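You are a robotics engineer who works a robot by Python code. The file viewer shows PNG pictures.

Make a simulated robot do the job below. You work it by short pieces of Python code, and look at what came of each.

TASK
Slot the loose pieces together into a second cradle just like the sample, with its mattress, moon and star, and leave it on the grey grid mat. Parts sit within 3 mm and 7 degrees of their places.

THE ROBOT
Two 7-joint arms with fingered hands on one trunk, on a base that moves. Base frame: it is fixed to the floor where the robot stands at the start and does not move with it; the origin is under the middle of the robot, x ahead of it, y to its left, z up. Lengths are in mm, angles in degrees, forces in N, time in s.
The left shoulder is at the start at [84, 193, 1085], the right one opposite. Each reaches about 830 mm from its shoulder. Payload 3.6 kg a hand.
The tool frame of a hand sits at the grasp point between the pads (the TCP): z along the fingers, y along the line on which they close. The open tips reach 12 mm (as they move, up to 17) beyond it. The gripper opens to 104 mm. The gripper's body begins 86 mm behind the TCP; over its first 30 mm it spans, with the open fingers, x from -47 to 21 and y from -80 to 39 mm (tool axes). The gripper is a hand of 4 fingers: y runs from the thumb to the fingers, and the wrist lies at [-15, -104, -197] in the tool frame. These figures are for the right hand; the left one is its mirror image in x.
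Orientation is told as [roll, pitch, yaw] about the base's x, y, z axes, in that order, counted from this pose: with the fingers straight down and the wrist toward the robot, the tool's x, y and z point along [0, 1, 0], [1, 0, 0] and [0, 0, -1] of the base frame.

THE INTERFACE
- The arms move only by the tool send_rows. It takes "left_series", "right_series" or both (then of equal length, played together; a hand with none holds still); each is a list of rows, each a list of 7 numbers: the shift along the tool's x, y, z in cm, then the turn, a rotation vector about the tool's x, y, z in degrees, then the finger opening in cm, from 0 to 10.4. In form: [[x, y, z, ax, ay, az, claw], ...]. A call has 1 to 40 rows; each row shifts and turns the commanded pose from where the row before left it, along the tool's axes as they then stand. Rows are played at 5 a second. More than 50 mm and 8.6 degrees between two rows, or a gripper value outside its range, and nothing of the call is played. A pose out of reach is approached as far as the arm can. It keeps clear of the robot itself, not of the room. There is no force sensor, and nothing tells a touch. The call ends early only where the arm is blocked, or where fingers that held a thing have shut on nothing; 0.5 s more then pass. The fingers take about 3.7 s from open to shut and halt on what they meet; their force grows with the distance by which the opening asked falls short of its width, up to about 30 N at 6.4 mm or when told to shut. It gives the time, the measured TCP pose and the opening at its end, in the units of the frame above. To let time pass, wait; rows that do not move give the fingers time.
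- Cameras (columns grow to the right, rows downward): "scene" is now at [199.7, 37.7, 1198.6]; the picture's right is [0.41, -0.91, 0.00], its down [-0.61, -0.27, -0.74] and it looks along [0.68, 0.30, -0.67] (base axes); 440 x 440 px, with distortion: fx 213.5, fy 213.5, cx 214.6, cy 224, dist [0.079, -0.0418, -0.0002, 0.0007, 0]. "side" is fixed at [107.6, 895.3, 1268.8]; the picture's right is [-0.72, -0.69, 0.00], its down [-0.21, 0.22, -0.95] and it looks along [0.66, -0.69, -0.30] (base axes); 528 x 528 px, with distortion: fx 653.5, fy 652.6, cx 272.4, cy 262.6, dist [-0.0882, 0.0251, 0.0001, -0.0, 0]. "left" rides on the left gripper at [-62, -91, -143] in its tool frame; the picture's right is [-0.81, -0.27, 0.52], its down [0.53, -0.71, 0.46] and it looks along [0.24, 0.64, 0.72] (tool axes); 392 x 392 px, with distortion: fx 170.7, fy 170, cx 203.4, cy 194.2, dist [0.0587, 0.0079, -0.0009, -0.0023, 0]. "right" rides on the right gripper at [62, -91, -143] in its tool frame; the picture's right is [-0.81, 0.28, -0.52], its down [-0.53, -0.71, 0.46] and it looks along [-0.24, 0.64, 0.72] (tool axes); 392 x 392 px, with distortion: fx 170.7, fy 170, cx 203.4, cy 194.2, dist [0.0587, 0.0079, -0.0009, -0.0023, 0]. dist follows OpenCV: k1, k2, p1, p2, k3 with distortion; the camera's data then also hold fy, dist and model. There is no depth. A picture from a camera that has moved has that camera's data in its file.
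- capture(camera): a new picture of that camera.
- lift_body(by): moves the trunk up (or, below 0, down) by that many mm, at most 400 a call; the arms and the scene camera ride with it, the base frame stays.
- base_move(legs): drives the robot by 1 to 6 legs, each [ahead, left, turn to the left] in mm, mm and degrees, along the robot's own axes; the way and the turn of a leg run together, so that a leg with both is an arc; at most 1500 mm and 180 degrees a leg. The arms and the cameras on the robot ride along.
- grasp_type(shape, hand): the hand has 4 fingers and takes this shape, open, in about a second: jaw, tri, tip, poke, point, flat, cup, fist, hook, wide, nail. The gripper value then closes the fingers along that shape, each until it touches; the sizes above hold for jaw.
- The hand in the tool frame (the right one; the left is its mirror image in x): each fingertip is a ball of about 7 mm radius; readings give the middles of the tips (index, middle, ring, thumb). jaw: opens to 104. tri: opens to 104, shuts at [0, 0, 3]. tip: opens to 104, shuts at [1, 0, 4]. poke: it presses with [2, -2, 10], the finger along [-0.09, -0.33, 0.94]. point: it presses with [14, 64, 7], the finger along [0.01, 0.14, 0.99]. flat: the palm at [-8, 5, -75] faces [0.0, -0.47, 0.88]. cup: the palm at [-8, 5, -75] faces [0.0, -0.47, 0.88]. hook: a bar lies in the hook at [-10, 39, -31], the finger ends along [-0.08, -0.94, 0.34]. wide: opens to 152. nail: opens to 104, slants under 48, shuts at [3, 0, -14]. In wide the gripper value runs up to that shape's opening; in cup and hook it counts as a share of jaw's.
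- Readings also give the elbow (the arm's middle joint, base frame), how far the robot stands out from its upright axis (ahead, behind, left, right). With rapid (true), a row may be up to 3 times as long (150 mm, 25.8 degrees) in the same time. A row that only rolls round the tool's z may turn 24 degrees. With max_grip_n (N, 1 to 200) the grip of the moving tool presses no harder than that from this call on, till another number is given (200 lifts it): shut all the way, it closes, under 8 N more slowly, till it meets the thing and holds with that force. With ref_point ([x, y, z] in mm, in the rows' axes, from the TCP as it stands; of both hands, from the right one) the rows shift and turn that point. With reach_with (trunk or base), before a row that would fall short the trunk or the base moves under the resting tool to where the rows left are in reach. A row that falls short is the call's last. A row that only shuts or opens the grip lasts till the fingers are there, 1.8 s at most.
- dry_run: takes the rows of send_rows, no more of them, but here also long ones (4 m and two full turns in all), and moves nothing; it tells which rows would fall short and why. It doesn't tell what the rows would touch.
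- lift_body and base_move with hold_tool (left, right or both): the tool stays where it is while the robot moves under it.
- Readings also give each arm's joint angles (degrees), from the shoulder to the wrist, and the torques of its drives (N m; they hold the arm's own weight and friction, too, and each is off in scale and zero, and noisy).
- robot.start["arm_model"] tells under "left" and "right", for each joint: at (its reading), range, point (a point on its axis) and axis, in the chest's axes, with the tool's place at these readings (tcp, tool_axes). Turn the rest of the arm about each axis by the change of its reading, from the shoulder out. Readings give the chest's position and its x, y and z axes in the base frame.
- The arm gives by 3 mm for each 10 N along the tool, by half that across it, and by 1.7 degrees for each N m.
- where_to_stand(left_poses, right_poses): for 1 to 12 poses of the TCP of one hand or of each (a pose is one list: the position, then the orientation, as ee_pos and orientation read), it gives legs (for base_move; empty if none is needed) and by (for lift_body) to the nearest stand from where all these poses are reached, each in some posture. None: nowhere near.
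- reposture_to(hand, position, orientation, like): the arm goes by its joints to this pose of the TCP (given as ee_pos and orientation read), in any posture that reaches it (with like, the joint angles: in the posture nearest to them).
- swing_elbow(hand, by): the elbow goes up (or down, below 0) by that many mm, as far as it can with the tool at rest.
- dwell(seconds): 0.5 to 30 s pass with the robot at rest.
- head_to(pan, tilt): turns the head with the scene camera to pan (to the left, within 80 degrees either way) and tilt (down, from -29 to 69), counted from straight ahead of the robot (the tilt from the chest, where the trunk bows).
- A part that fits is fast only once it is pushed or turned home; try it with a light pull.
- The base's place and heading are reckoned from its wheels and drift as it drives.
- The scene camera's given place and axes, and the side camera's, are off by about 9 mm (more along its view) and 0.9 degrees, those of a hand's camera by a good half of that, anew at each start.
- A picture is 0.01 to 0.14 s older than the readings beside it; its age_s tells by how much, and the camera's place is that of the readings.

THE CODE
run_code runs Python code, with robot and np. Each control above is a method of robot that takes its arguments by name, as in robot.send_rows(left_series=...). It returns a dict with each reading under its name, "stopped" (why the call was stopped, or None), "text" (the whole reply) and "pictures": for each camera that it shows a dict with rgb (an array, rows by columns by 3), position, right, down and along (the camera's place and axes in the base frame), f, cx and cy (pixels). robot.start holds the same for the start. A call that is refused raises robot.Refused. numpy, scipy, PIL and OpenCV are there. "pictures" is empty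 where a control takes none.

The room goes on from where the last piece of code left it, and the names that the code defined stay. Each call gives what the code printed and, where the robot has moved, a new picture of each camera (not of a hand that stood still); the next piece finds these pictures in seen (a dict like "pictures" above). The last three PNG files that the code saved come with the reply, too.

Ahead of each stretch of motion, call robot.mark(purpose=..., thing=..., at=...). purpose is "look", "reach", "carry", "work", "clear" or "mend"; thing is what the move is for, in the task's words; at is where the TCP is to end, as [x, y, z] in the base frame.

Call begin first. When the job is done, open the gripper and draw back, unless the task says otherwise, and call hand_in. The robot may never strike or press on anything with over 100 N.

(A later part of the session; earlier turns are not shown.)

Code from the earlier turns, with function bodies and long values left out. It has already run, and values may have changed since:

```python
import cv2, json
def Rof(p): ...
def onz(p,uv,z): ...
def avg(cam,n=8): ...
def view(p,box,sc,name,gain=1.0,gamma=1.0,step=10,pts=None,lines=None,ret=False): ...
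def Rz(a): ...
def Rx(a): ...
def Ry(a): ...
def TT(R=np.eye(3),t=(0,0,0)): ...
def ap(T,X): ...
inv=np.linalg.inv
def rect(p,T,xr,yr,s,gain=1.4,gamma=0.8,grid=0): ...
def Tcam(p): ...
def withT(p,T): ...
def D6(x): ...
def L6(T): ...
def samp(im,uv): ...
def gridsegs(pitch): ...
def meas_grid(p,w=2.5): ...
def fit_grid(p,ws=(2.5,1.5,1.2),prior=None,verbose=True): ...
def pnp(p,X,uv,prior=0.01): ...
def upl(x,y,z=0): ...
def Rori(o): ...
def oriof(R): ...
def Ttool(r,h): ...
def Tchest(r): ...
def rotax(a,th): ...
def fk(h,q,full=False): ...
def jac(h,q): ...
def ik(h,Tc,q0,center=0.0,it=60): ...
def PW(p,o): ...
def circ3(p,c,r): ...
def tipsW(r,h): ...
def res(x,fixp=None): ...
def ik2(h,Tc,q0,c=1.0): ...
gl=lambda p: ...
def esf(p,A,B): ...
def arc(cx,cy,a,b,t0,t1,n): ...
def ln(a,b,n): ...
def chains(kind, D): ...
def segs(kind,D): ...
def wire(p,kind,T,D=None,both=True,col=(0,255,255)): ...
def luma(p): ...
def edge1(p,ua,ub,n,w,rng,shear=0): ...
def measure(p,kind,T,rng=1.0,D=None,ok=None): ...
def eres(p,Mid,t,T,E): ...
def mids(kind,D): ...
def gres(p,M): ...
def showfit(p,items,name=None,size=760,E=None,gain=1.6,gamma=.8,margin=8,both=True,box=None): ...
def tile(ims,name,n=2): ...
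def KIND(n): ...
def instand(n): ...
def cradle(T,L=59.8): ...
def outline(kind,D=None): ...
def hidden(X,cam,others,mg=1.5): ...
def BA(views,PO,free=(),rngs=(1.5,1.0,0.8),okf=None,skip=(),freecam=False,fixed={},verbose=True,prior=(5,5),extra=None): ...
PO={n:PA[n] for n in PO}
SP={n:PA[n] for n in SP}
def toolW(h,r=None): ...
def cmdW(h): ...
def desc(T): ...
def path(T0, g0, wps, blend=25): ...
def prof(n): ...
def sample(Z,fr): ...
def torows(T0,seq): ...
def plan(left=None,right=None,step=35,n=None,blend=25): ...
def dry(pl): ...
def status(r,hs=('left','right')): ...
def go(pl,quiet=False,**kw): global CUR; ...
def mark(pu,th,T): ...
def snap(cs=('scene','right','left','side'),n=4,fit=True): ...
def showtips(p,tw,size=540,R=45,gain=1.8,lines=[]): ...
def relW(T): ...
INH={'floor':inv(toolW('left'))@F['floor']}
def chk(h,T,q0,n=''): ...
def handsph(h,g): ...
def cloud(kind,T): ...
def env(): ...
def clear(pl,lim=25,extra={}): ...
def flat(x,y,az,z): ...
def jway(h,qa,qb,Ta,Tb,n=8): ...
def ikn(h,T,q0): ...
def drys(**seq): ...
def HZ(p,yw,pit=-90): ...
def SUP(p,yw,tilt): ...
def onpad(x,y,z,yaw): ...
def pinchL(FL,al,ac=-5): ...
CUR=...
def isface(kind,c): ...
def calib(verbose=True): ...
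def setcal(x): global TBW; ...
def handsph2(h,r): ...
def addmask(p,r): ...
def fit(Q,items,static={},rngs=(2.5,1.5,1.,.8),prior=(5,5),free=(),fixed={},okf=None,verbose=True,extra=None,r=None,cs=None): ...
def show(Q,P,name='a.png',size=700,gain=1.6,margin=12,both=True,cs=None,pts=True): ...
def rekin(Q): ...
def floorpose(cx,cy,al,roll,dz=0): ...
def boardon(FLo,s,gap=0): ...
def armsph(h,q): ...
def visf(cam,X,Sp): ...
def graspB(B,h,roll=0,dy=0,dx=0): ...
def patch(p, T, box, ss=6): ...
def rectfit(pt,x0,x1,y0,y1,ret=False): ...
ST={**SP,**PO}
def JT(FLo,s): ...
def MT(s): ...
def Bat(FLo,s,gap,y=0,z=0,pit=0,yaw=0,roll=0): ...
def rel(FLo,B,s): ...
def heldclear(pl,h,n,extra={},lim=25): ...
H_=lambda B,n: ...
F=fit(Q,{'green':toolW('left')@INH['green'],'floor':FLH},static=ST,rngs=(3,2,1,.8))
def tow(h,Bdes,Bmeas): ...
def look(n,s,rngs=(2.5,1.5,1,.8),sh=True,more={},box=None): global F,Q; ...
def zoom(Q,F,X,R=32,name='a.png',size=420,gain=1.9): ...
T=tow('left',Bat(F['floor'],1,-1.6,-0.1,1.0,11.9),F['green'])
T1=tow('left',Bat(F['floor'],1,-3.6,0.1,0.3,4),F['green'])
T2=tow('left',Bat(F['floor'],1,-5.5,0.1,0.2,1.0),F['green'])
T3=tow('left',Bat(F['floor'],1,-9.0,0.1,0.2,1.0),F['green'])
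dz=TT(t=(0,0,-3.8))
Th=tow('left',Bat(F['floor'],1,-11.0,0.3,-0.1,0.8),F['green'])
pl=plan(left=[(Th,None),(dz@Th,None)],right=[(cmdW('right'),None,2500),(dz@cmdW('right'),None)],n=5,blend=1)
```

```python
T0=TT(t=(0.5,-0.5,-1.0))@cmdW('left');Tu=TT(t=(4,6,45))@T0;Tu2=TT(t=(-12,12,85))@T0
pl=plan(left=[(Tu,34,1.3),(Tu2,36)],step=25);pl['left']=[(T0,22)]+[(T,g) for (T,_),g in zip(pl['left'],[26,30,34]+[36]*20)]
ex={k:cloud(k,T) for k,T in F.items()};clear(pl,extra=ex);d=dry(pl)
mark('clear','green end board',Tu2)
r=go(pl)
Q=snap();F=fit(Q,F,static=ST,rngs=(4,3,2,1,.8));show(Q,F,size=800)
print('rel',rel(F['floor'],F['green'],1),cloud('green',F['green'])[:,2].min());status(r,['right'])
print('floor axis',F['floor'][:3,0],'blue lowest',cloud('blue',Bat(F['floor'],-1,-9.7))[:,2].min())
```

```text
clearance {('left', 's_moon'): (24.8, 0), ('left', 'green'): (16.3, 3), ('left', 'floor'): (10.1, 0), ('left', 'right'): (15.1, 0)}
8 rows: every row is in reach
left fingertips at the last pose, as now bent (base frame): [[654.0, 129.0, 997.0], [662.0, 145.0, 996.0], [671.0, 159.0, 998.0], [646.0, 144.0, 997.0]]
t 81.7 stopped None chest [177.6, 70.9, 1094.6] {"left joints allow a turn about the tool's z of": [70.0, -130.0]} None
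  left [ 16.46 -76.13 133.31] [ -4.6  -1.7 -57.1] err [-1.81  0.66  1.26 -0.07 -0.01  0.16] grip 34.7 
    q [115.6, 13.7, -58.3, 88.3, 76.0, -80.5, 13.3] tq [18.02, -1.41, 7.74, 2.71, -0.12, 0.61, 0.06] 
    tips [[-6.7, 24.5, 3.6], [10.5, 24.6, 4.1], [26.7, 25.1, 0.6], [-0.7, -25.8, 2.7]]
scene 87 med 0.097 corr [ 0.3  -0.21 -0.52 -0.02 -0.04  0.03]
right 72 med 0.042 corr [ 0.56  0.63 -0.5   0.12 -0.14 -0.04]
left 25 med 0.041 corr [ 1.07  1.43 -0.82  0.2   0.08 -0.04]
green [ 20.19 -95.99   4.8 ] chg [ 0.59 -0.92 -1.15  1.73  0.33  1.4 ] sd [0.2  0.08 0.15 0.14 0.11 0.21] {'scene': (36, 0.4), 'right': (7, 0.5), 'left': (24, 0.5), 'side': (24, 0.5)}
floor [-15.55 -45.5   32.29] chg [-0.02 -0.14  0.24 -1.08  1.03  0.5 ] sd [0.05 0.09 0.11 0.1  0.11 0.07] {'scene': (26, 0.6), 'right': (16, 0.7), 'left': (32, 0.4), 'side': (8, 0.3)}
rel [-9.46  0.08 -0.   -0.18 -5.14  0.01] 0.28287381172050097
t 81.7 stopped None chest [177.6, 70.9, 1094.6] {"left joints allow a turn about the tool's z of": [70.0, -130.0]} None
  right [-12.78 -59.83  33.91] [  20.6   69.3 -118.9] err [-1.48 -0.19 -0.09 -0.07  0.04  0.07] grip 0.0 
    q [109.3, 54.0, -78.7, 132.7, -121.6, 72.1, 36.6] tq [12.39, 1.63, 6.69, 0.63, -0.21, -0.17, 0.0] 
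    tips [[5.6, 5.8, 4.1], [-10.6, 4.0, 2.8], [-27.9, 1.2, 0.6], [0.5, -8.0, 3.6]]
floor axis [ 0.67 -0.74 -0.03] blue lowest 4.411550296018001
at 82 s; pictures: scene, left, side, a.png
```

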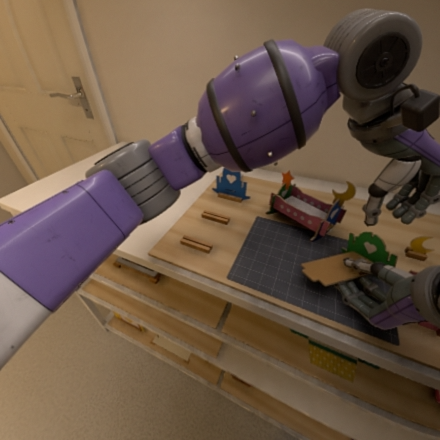

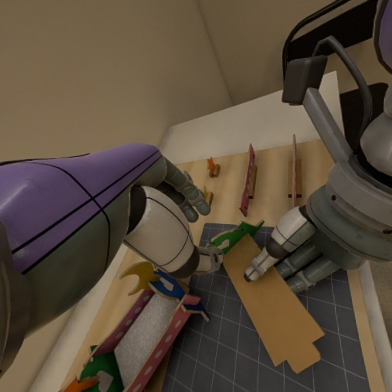

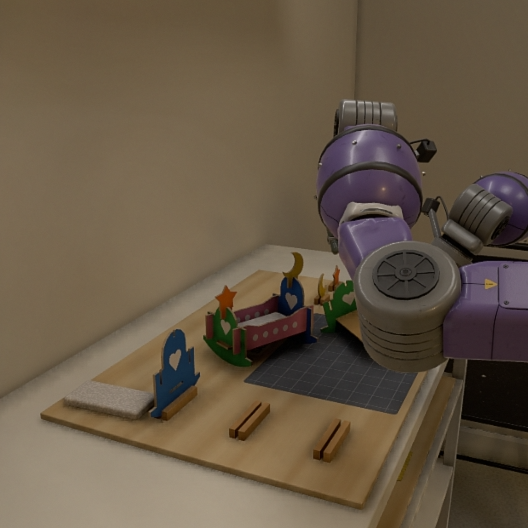

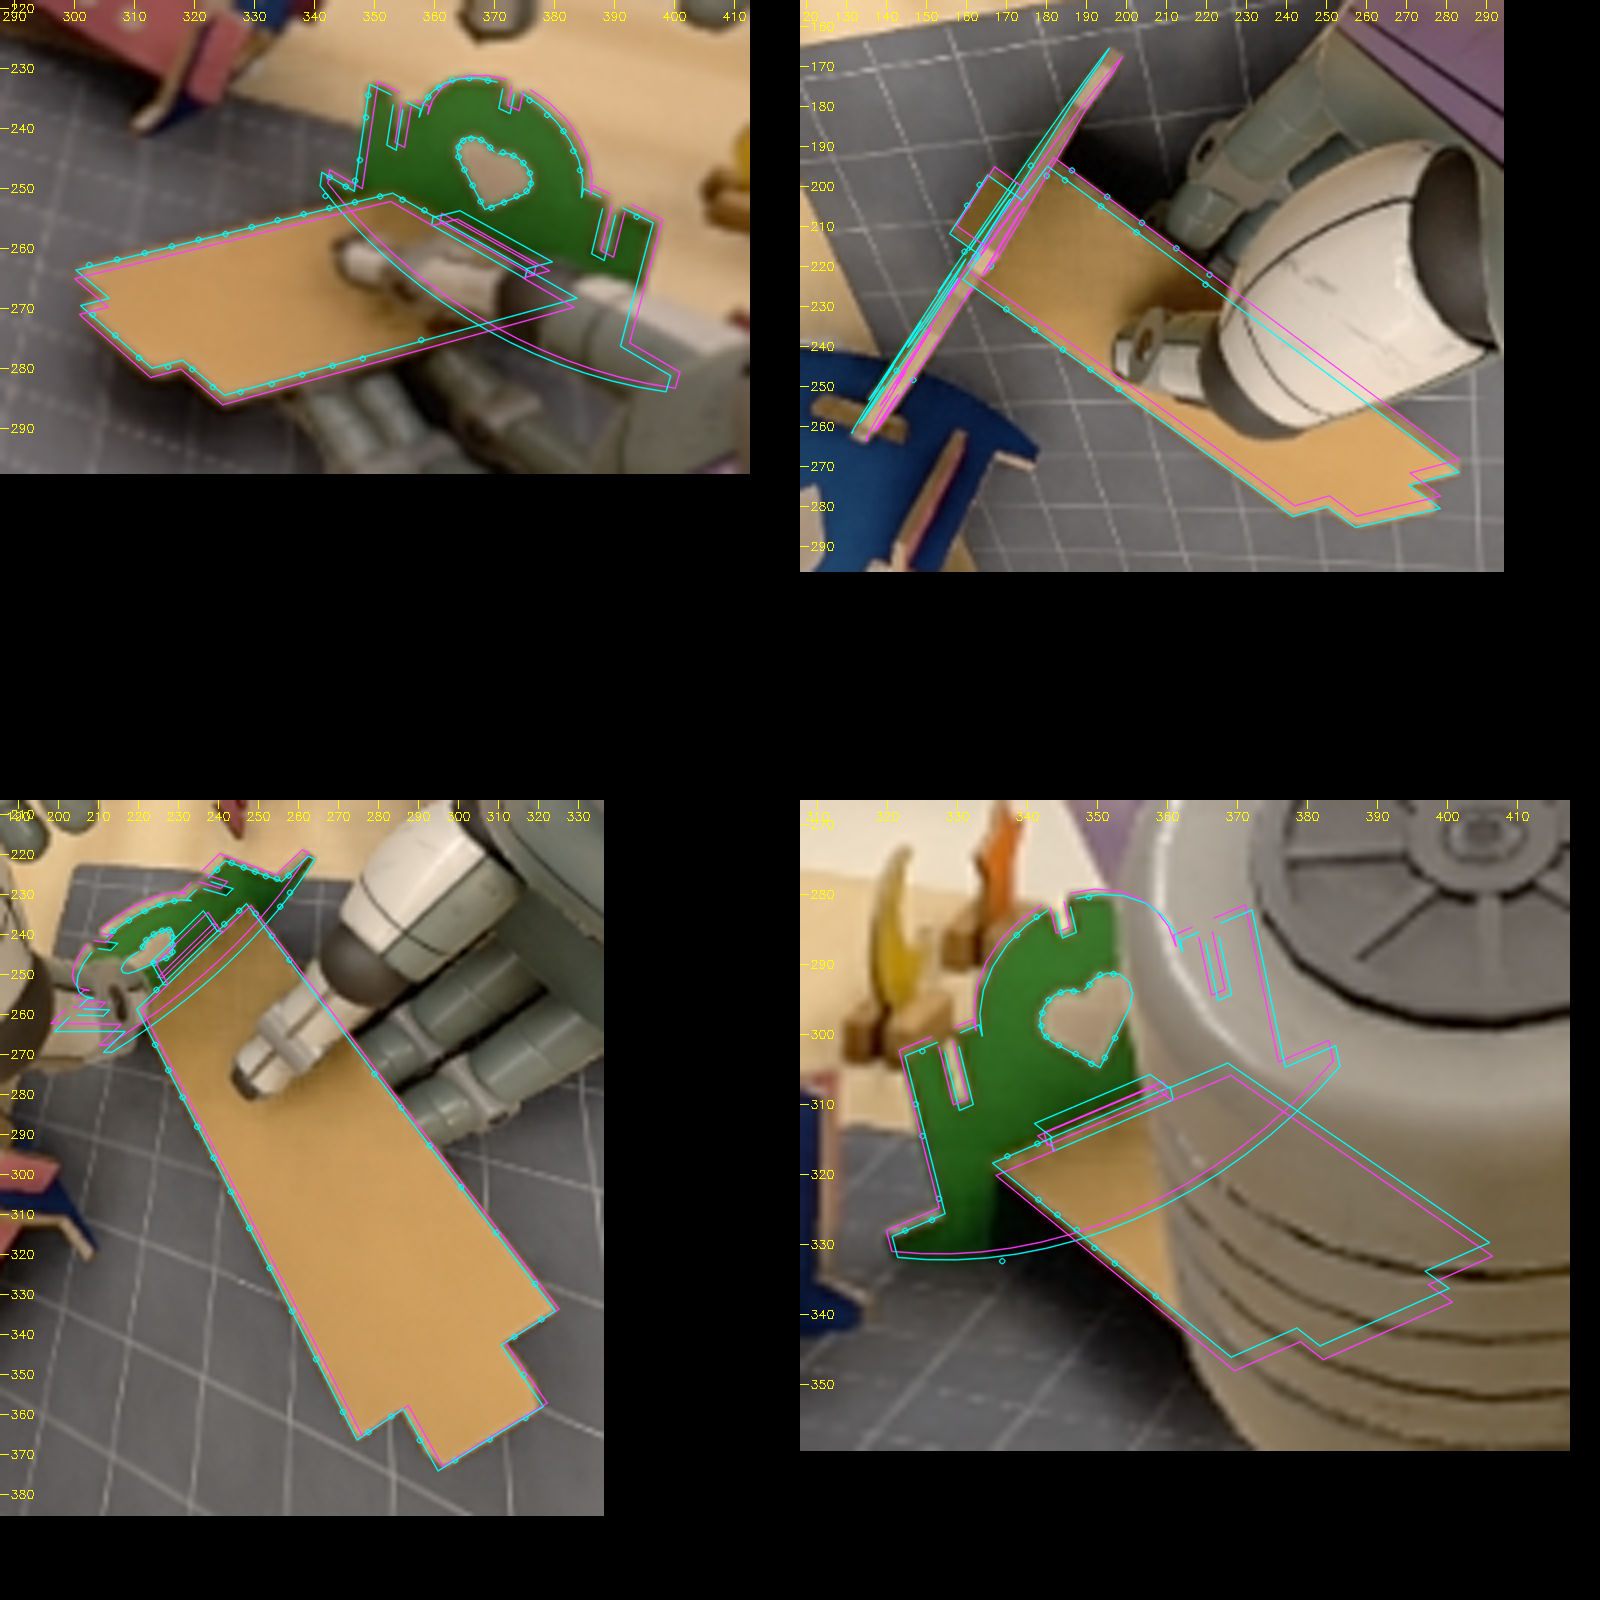

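```python
Tg=graspB(PO['blue'],47.5,12,1.0,1.6);Tgp=graspB(PO['blue'],135,12,1.0,1.6)
pl=plan(left=[(PW((0,20,170),(0,0,-42)),36),(PW((80,190,170),(9,0,-10)),36),(Tgp,34),(Tg,20,1.6)],blend=30,step=38)
ex={k:cloud(k,T) for k,T in F.items()};clear(pl,extra=ex);d=dry(pl)
if 'every row' in d['text']:
    mark('reach','blue end board',Tg)
    r=go(pl);tw=tipsW(CUR,'left');print(tw)
    dx=PO['blue'][0,3]+1.5-toolW('left')[0,3];print(dx)
```

```text
clearance {('left', 'blue'): (11.8, 16)}
17 rows: every row is in reach
left fingertips at the last pose, as now bent (base frame): [[702.0, 470.0, 908.0], [697.0, 486.0, 911.0], [692.0, 500.0, 919.0], [652.0, 459.0, 910.0]]
t 85.6 stopped None chest [175.1, 70.5, 1094.9] {"left joints allow a turn about the tool's z of": [80.0, -90.0]} None
  left [147.23 225.42  46.21] [12.1 -0.1 -0.2] err [-0.68 -2.16  0.52  0.03  0.06  0.18] grip 21.9 
    q [112.8, 36.4, -68.3, 84.2, 46.5, -83.5, 38.1] tq [19.03, 0.05, 7.75, 2.58, -0.67, 0.4, 0.14] 
    tips [[-6.0, 14.7, 3.6], [11.4, 17.6, 3.3], [27.6, 17.9, 0.3], [0.4, -14.9, 2.0]]
[[161.92 220.25  41.46]
 [164.87 237.19  45.41]
 [165.21 252.4   51.74]
 [132.33 226.28  44.31]]
2.188178749533108
at 86 s; pictures: scene, left, side
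```

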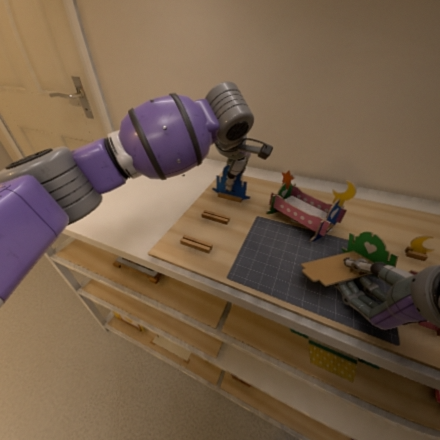

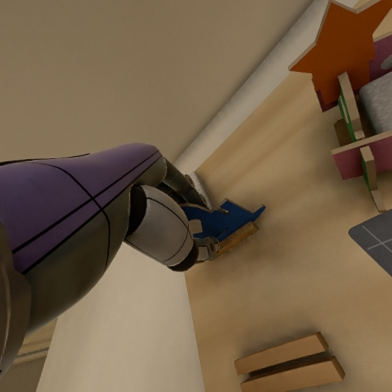

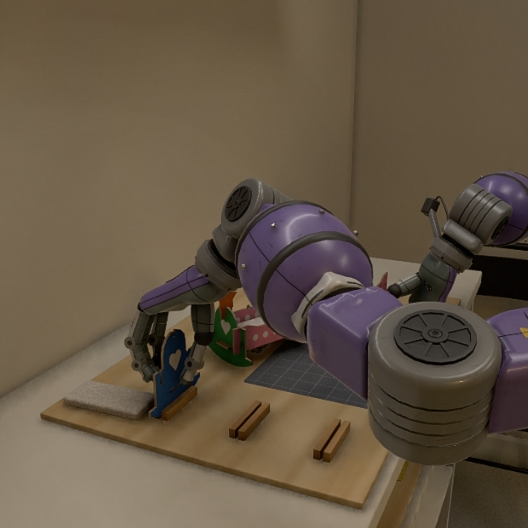

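```python
Tg=TT(t=(1.7,0,0))@Tg
r=go({'left':[(Tg,13),(Tg,1.0),(Tg,1.0),(Tg,1.0)]})
STB=PO.pop('blue');ST={**SP,**PO}
tp=np.array(CUR['left_fingertips'])
if 12.8<tp[0,1]-tp[3,1]<16.5:
    INH['blue']=inv(toolW('left'))@STB@TT(Ry(7.5))
    Tl=TT(t=(0,0,22))@cmdW('left');Tl2=TT(t=(-22,-5,28))@Tl
    mark('carry','blue end board',Bat(F['floor'],-1,9)@inv(INH['blue']))
    r=go(plan(left=[(Tl,None,1.5),(Tl2,None)],step=22,blend=10))
    Q=snap();FB=fit(Q,{'blue':toolW('left')@INH['blue']},static=ST,rngs=(4,3,2,1,.8));show(Q,FB)
    print(relW(FB['blue']));status(r,['right'])
    F=fit(Q,F,static=ST);print('rel',rel(F['floor'],F['green'],1))
```

```text
t 87.6 stopped None chest [175.1, 70.5, 1094.9] {"left joints allow a turn about the tool's z of": [80.0, -90.0]} None
  left [149.93 224.67  43.91] [12.1  0.1 -0.4] err [-1.89 -1.16  2.62  0.18  0.06  0.42] grip 0.6 
    q [112.8, 36.2, -68.3, 83.5, 46.5, -83.2, 37.7] tq [19.52, -0.09, 8.07, 1.95, -0.85, 0.51, 0.24] 
    tips [[-4.8, 4.6, 3.3], [10.7, 4.7, 2.8], [28.2, 3.8, 0.7], [0.3, -10.0, 3.1]]
t 89.1 stopped None chest [175.1, 70.6, 1094.9] {"left joints allow a turn about the tool's z of": [90.0, -100.0]} None
  left [126.67 222.19  94.91] [12.  -0.3 -0.1] err [ 0.79 -2.42  2.17 -0.15 -0.04  0.04] grip 0.2 
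    q [116.5, 37.3, -65.5, 88.8, 49.3, -90.6, 38.3] tq [18.94, -0.7, 7.9, 1.84, -0.55, 0.27, 0.07] 
    tips [[-4.9, 5.7, 2.5], [9.6, 3.7, 3.1], [27.2, 2.1, 0.1], [-1.1, -9.1, 3.4]]
scene 86 med 0.107 corr [ 0.17 -0.32 -0.45 -0.03 -0.04  0.02]
right 74 med 0.041 corr [ 0.89  0.99  0.14  0.06 -0.18 -0.01]
blue [128.03 221.17  49.16] chg [ 1.67 -1.22 -2.85 -0.69  0.14 -1.05] sd [0.15 0.07 0.07 0.07 0.07 0.11] {'scene': (33, 0.7), 'right': (13, 0.9), 'left': (32, 0.5), 'side': (54, 0.7)}
[128.03 221.17  49.16] [0.92 0.14 7.92]
t 89.1 stopped None chest [175.1, 70.6, 1094.9] {"left joints allow a turn about the tool's z of": [90.0, -100.0]} None
  right [-12.87 -59.8   33.71] [  20.5   69.3 -119. ] err [-1.59  0.   -0.07 -0.08  0.04  0.1 ] grip 0.0 
    q [109.4, 54.1, -78.6, 132.7, -121.6, 72.1, 36.6] tq [12.7, 1.73, 7.38, 0.55, -0.46, -0.27, 0.08] 
    tips [[5.6, 5.8, 4.1], [-10.1, 5.5, 4.1], [-27.9, 1.2, 0.6], [0.8, -8.1, 3.4]]
green [ 20.18 -95.72   4.79] chg [-0.17  0.05  0.21 -0.82 -0.35 -0.5 ] sd [0.45 0.23 0.29 0.22 0.21 0.44] {'scene': (36, 0.5), 'right': (4, 0.7)}
floor [-14.5  -45.07  30.52] chg [ 0.44  1.52 -1.38  0.82  0.52  0.34] sd [0.11 0.4  0.32 0.17 0.26 0.33] {'scene': (26, 0.3), 'right': (18, 0.5)}
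rel [-9.76 -1.81  2.01 -0.49 -4.84 -0.62]
at 89 s; pictures: scene, left, side, a.png
```

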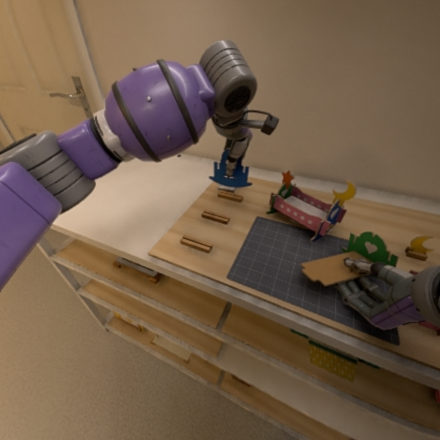

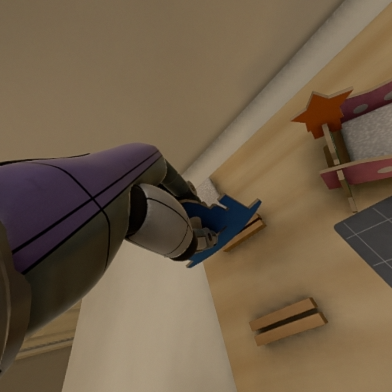

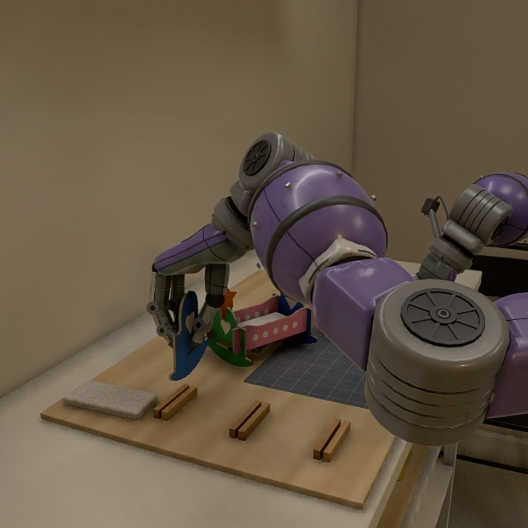

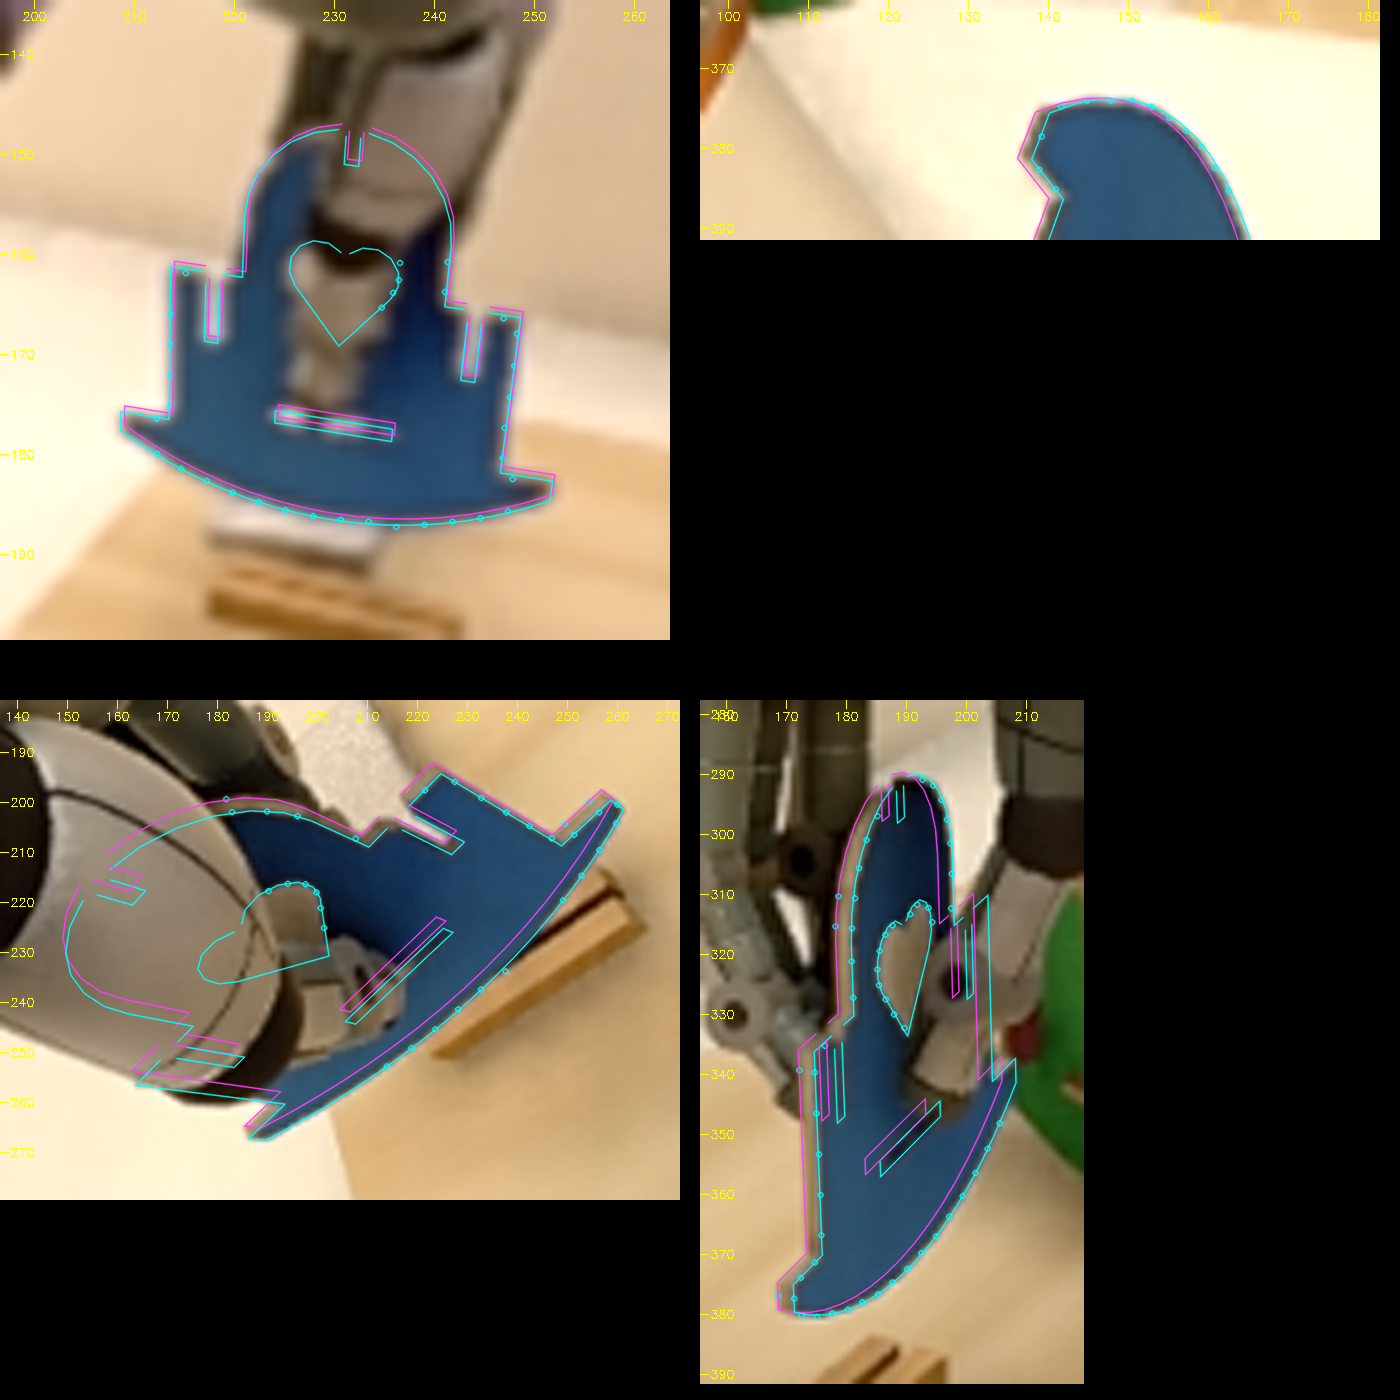

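```python
INH['blue']=inv(toolW('left'))@FB['blue']
JOINED={'green':1}
def joints(P):
    o=[np.zeros(1)]
    for n,s in JOINED.items():
        if n in P and 'floor' in P:
            v=rel(P['floor'],P[n],s);o.append(np.array([min(v[0]+9.7,0)/.2,v[1]/.3,v[2]/.12,v[3]/.2,v[5]/.8]))
    return np.concatenate(o)
_addmask=addmask
def addmask(p,r):
    H=p['rgb'].shape[0];Z=np.full((H,H),1e5,np.float32)
    for h in('left','right'):
        s=handsph2(h,r);T=toolW(h,r)
        if p['cam']==h: s=s[:-16].copy();s[36:,1]*=0.8;s[36:,3]-=1
        c=ap(T,s[:,:3]);d=np.linalg.norm(c-p['position'],axis=1);cc=(c-p['position'])@Rof(p).T
        for i in np.argsort(-d):
            if cc[i,2]<s[i,3]+25 or np.hypot(*cc[i,:2])/cc[i,2]>1.3: continue
            m=np.zeros((H,H),np.uint8);cv2.fillPoly(m,[np.round(circ3(p,c[i],s[i,3]+1)).astype(np.int32)],1);m=cv2.dilate(m,np.ones((3,3)))
            Z[m>0]=np.minimum(Z[m>0],d[i])
    p['Z']=Z
for p in Q.values(): p.pop('Z',None)
F=fit(Q,F,static=ST,extra=joints);print('rel',rel(F['floor'],F['green'],1))
Tj=H_(Bat(F['floor'],-1,9,0,1.5,12),'blue');Tj1=TT(t=(0,0,14))@H_(Bat(F['floor'],-1,32,0,0,9),'blue');print(desc(Tj))
pl=plan(left=[(PW((30,195,105),(8,-2,-15)),None),(PW((-70,90,90),(0,-8,-45)),None),(Tj1,None),(Tj,None,2)],blend=30,step=36)
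ex={k:cloud(k,T) for k,T in F.items()};clear(pl,extra=ex);heldclear(pl,'left','blue',ex);d=dry(pl)
```

```text
green [ 19.9  -95.9    4.64] chg [ 0.27 -0.24  0.06 -0.01  0.06  0.14] sd [0.28 0.18 0.28 0.21 0.21 0.21] {'scene': (37, 0.5), 'right': (4, 0.7)}
floor [-15.4  -45.67  32.05] chg [-0.23 -1.44  1.17 -0.56 -0.53 -0.73] sd [0.1  0.15 0.12 0.11 0.09 0.14] {'scene': (27, 0.7), 'right': (28, 0.5)}
rel [-9.55  0.16  0.06 -0.05 -4.3   0.14]
[-65.34  21.    53.03] [ -3.96 -12.36 -52.41]
clearance {('left', 'floor'): (11.0, 13)}
held clearance {'mat': (6.2, 13), 'floor': (23.6, 12)}
14 rows: every row is in reach
left fingertips at the last pose, as now bent (base frame): [[545.0, 195.0, 918.0], [552.0, 208.0, 916.0], [559.0, 224.0, 918.0], [535.0, 206.0, 914.0]]
at 89 s; pictures: scene, side
```

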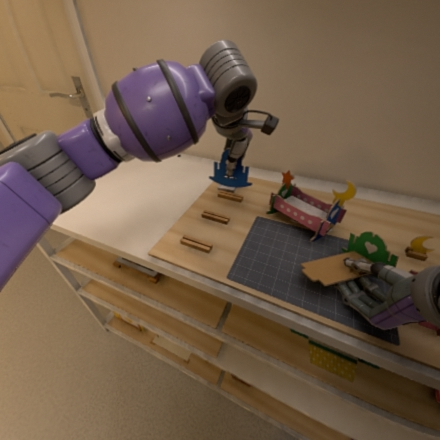

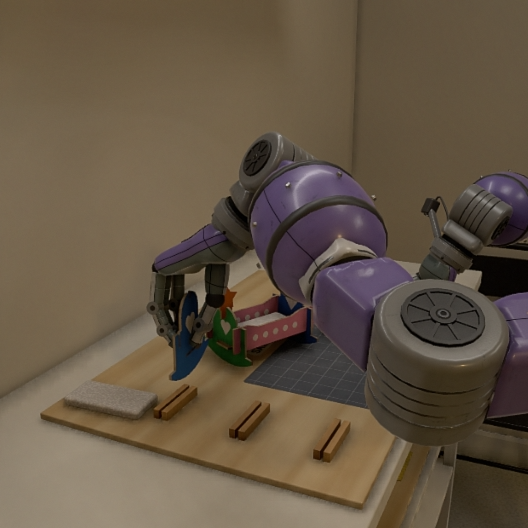

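```python
def look(n,s,rngs=(2.5,1.5,1,.8),sh=True):
    global Q,F
    Q=snap();g={k:v for k,v in F.items()};g[n]=toolW('left')@INH[n]
    F=fit(Q,g,static=ST,rngs=rngs,extra=joints);INH[n]=inv(toolW('left'))@F[n]
    print('rel',rel(F['floor'],F[n],s),'lowest',cloud(n,F[n])[:,2].min().round(1),'green',rel(F['floor'],F['green'],1))
    if sh: zoom(Q,F,JT(F['floor'],s)[:3,3])
mark('carry','blue end board',Tj)
r=go(pl)
look('blue',-1,rngs=(3,2,1,.8));show(Q,F,'b.png',size=800)
```

```text
t 92.3 stopped None chest [177.2, 70.6, 1095.8] {"left joints allow a turn about the tool's z of": [200.0, -130.0]} None
  left [-67.35  20.92  50.61] [ -4.1 -12.5 -52.5] err [-1.49 -1.66  2.22 -0.13 -0.16  0.1 ] grip 0.9 
    q [97.3, 44.3, -59.5, 128.5, 64.4, -63.6, 27.2] tq [13.39, 0.5, 7.78, 2.36, -0.44, 0.86, 0.16] 
    tips [[-6.1, 5.7, 3.1], [9.6, 3.7, 3.1], [27.2, 2.1, 0.1], [-1.1, -9.1, 3.4]]
scene 31 med 0.063 corr [ 0.2   0.09 -1.06  0.05 -0.05  0.02]
right 56 med 0.022 corr [ 0.82  0.98 -0.03  0.08 -0.15 -0.01]
left 50 med 0.042 corr [-0.61 -0.09 -0.95 -0.05  0.05  0.03]
green [ 20.15 -95.72   4.46] chg [-0.34 -0.09 -0.03 -0.12 -0.22 -0.14] sd [0.17 0.08 0.21 0.18 0.16 0.16] {'scene': (36, 0.5), 'right': (4, 0.8), 'left': (16, 0.8), 'side': (35, 0.9)}
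floor [-15.38 -45.75  32.07] chg [ 0.07 -0.04  0.02  0.06  0.1   0.18] sd [0.09 0.11 0.09 0.12 0.08 0.13] {'scene': (17, 0.8), 'right': (27, 0.5), 'left': (3, 0.3), 'side': (10, 0.3)}
blue [-71.6    8.58   7.64] chg [-3.1   0.86  2.99 -0.36 -0.85 -0.12] sd [0.11 0.1  0.08 0.07 0.08 0.09] {'scene': (30, 0.4), 'right': (17, 0.5), 'left': (35, 0.5), 'side': (9, 1.4)}
rel [13.17 -2.46 -1.21  0.02 11.83 -1.14] lowest 3.3 green [-9.54  0.3   0.06  0.04 -4.28 -0.25]
at 92 s; pictures: scene, left, side, a.png, b.png
```

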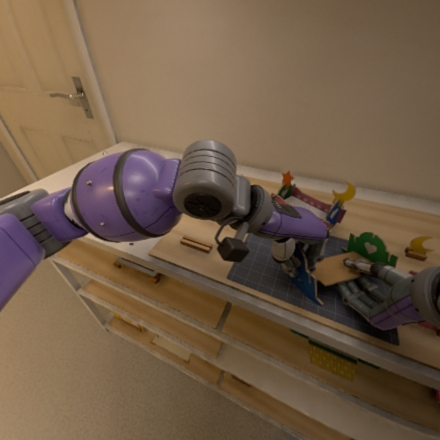

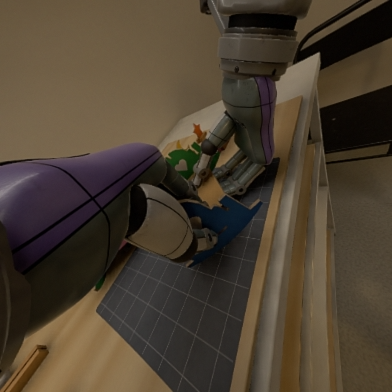

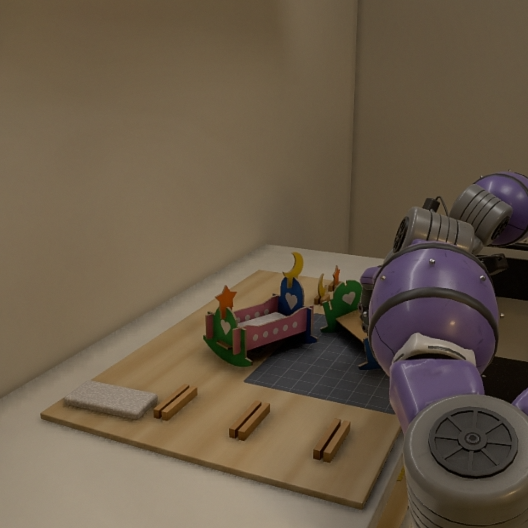

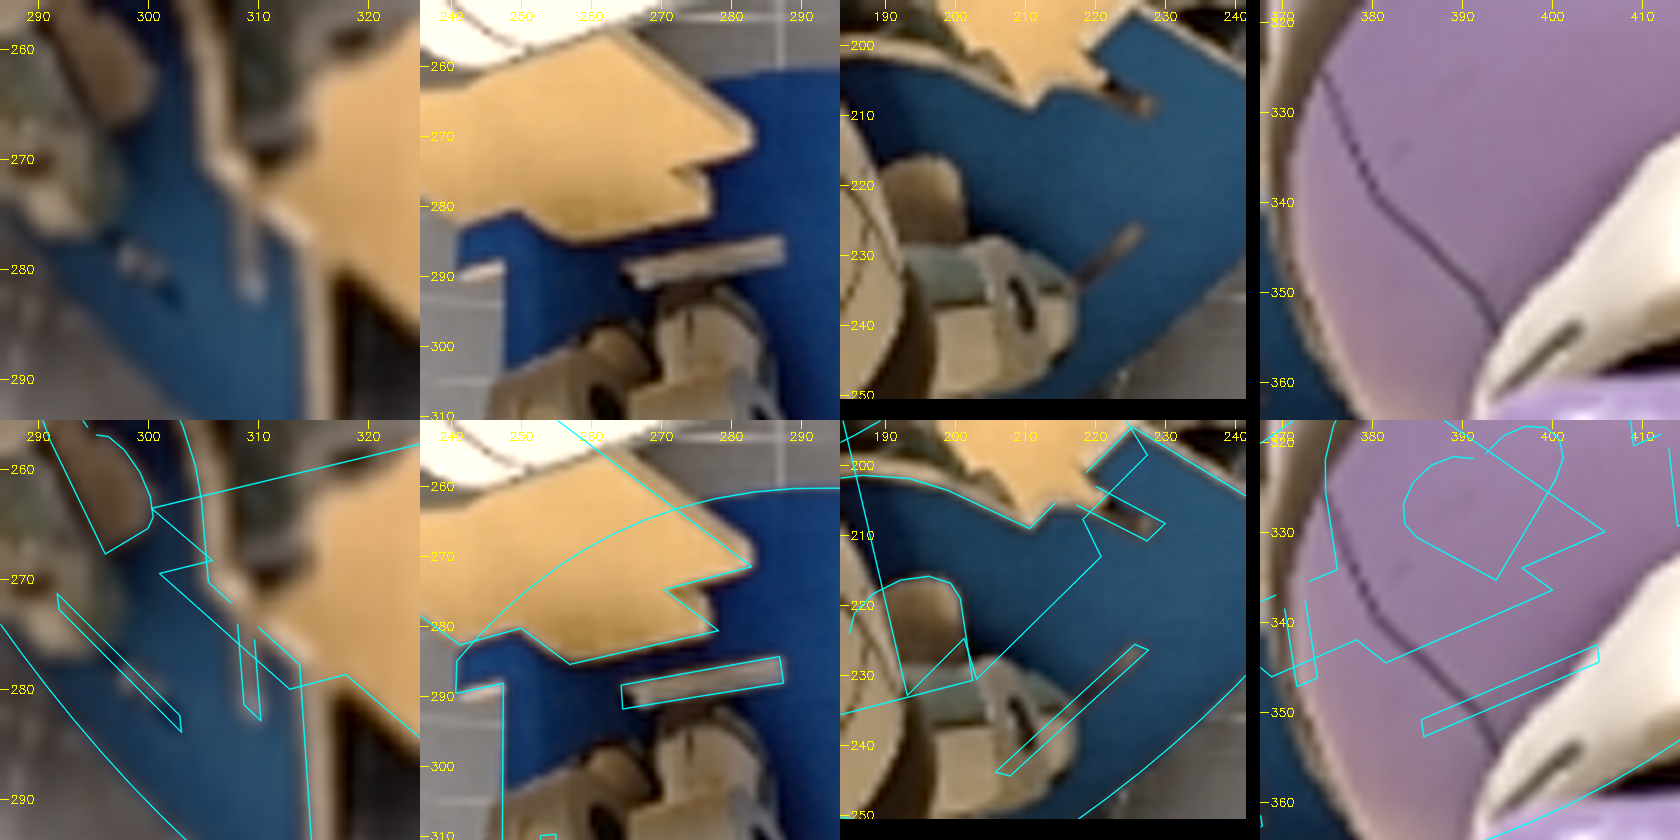

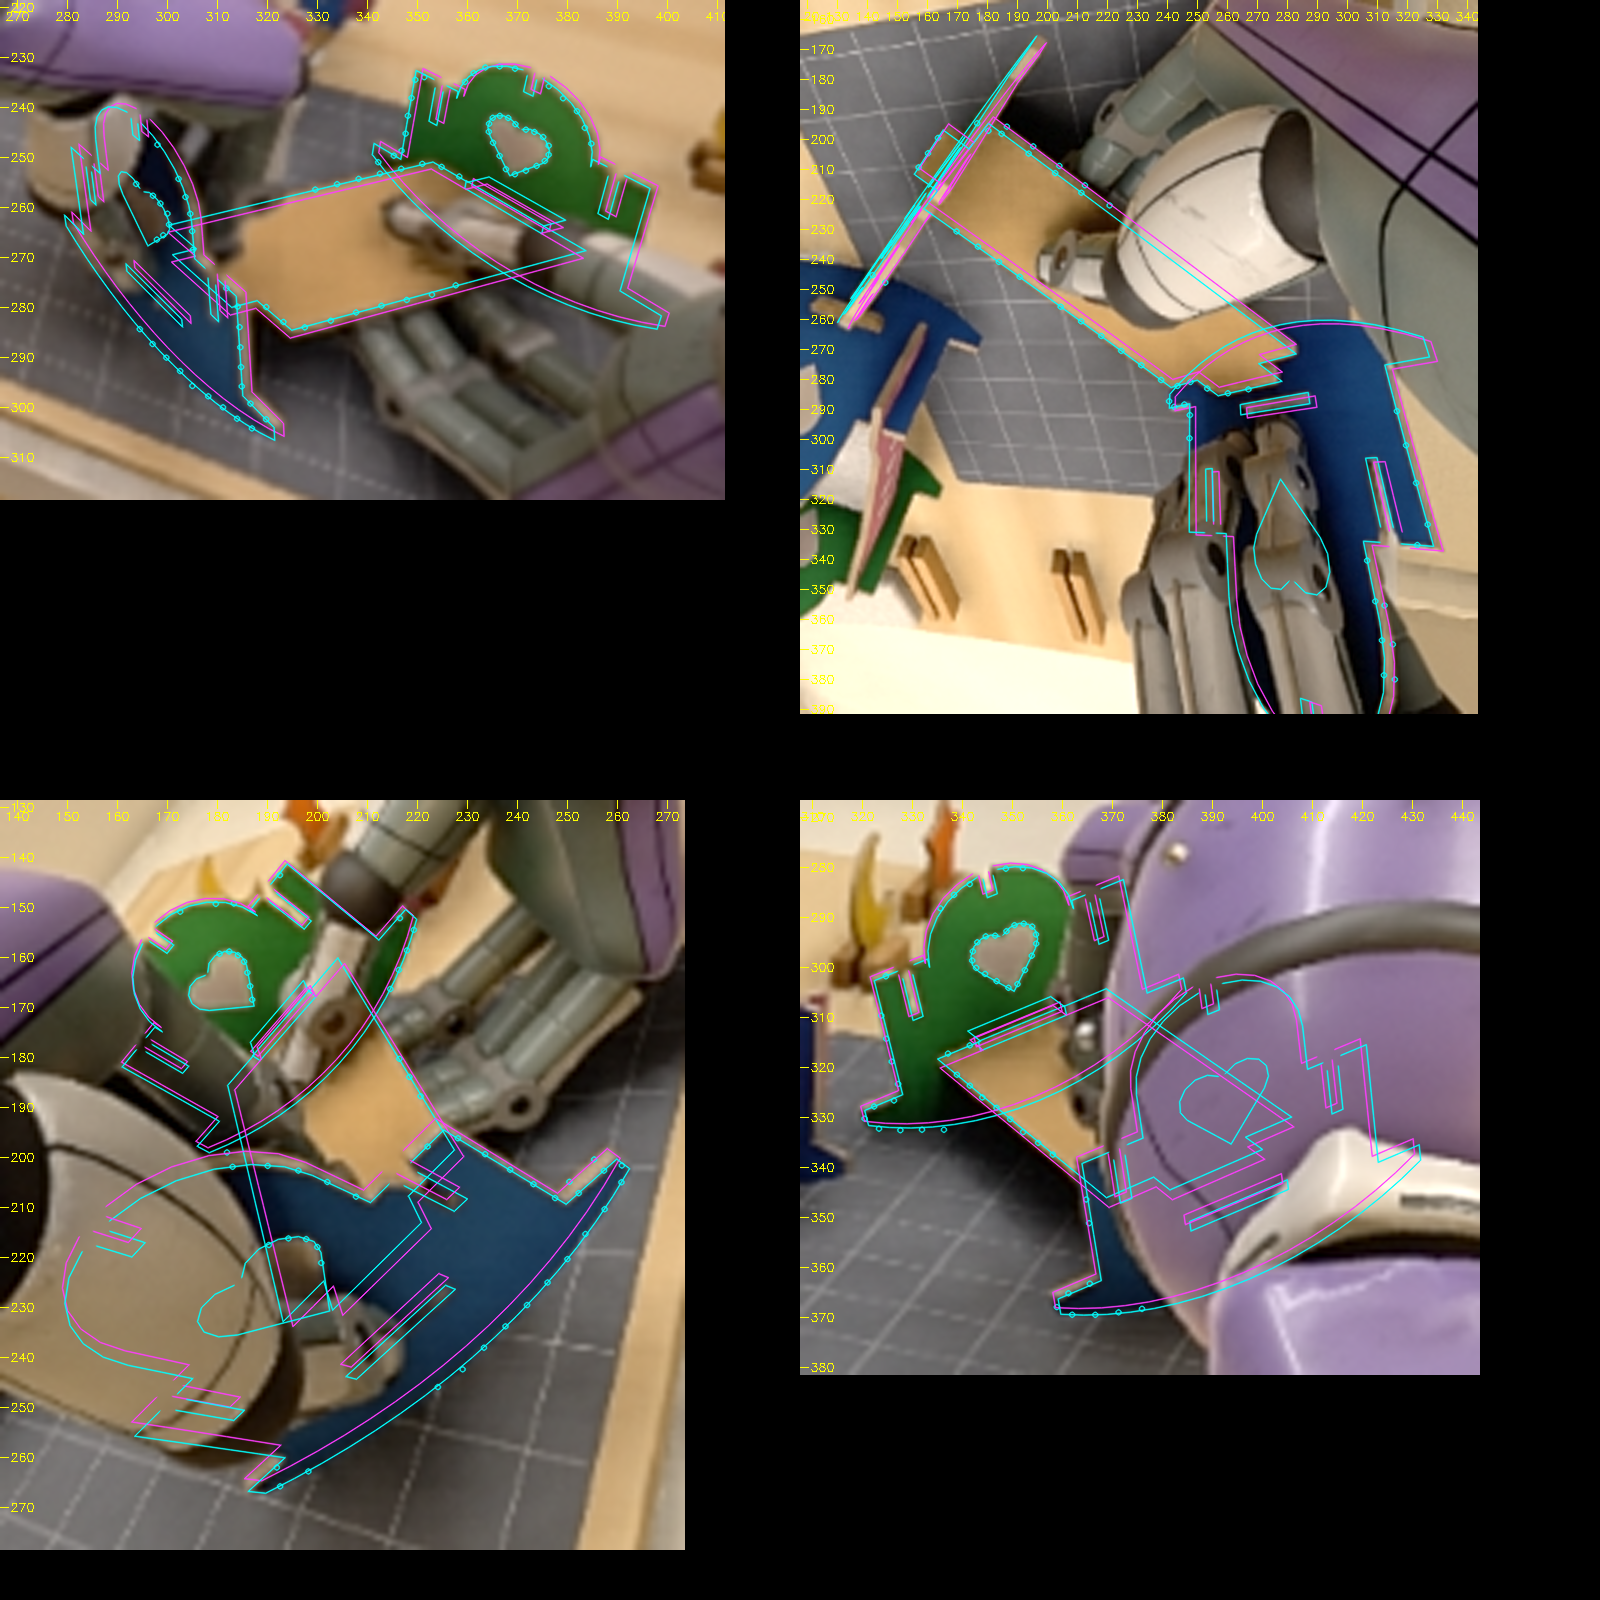

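```python
T=tow('left',Bat(F['floor'],-1,1.0,0,-0.3,12),F['blue'])
mark('work','blue end board',T)
r=go(plan(left=[(T,None)],n=5))
look('blue',-1)
```

```text
t 93.4 stopped None chest [177.2, 70.6, 1095.8] {"left joints allow a turn about the tool's z of": [200.0, -130.0]} None
  left [-60.32  11.11  52.31] [ -3.9 -12.2 -51.6] err [-0.73 -1.77  1.56  0.04  0.06  0.34] grip 0.9 
    q [98.2, 41.7, -60.1, 126.8, 63.0, -64.9, 28.5] tq [14.55, -0.09, 7.3, 2.24, -0.3, 0.69, 0.11] 
    tips [[-6.1, 5.7, 3.1], [9.6, 3.7, 3.1], [27.2, 2.1, 0.1], [-1.1, -9.1, 3.4]]
scene 34 med 0.08 corr [-0.08 -0.25 -0.63 -0.03 -0.03 -0.  ]
right 56 med 0.028 corr [ 0.79  1.12 -0.07  0.09 -0.13  0.01]
left 54 med 0.054 corr [-0.07 -0.23 -0.22 -0.04  0.04  0.03]
green [ 20.   -95.72   4.47] chg [ 0.11 -0.02  0.09  0.1  -0.01  0.04] sd [0.17 0.08 0.24 0.19 0.17 0.16] {'scene': (35, 0.5), 'right': (4, 1.3), 'left': (14, 0.5), 'side': (29, 0.8)}
floor [-15.38 -45.65  32.05] chg [-0.07  0.06 -0.01 -0.01 -0.01 -0.05] sd [0.09 0.11 0.09 0.12 0.08 0.13] {'scene': (13, 0.8), 'right': (26, 0.5), 'left': (3, 0.5), 'side': (11, 0.4)}
blue [-64.78  -1.08   9.15] chg [ 0.28 -0.16  0.25  0.   -0.05  0.28] sd [0.1  0.1  0.08 0.07 0.07 0.08] {'scene': (31, 0.3), 'right': (19, 0.4), 'left': (34, 0.5), 'side': (10, 2.5)}
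rel [ 1.41 -0.43  0.27 -0.01 11.81 -0.2 ] lowest 4.8 green [-9.61  0.2   0.03  0.01 -4.37 -0.21]
at 93 s; pictures: scene, left, side, a.png
```

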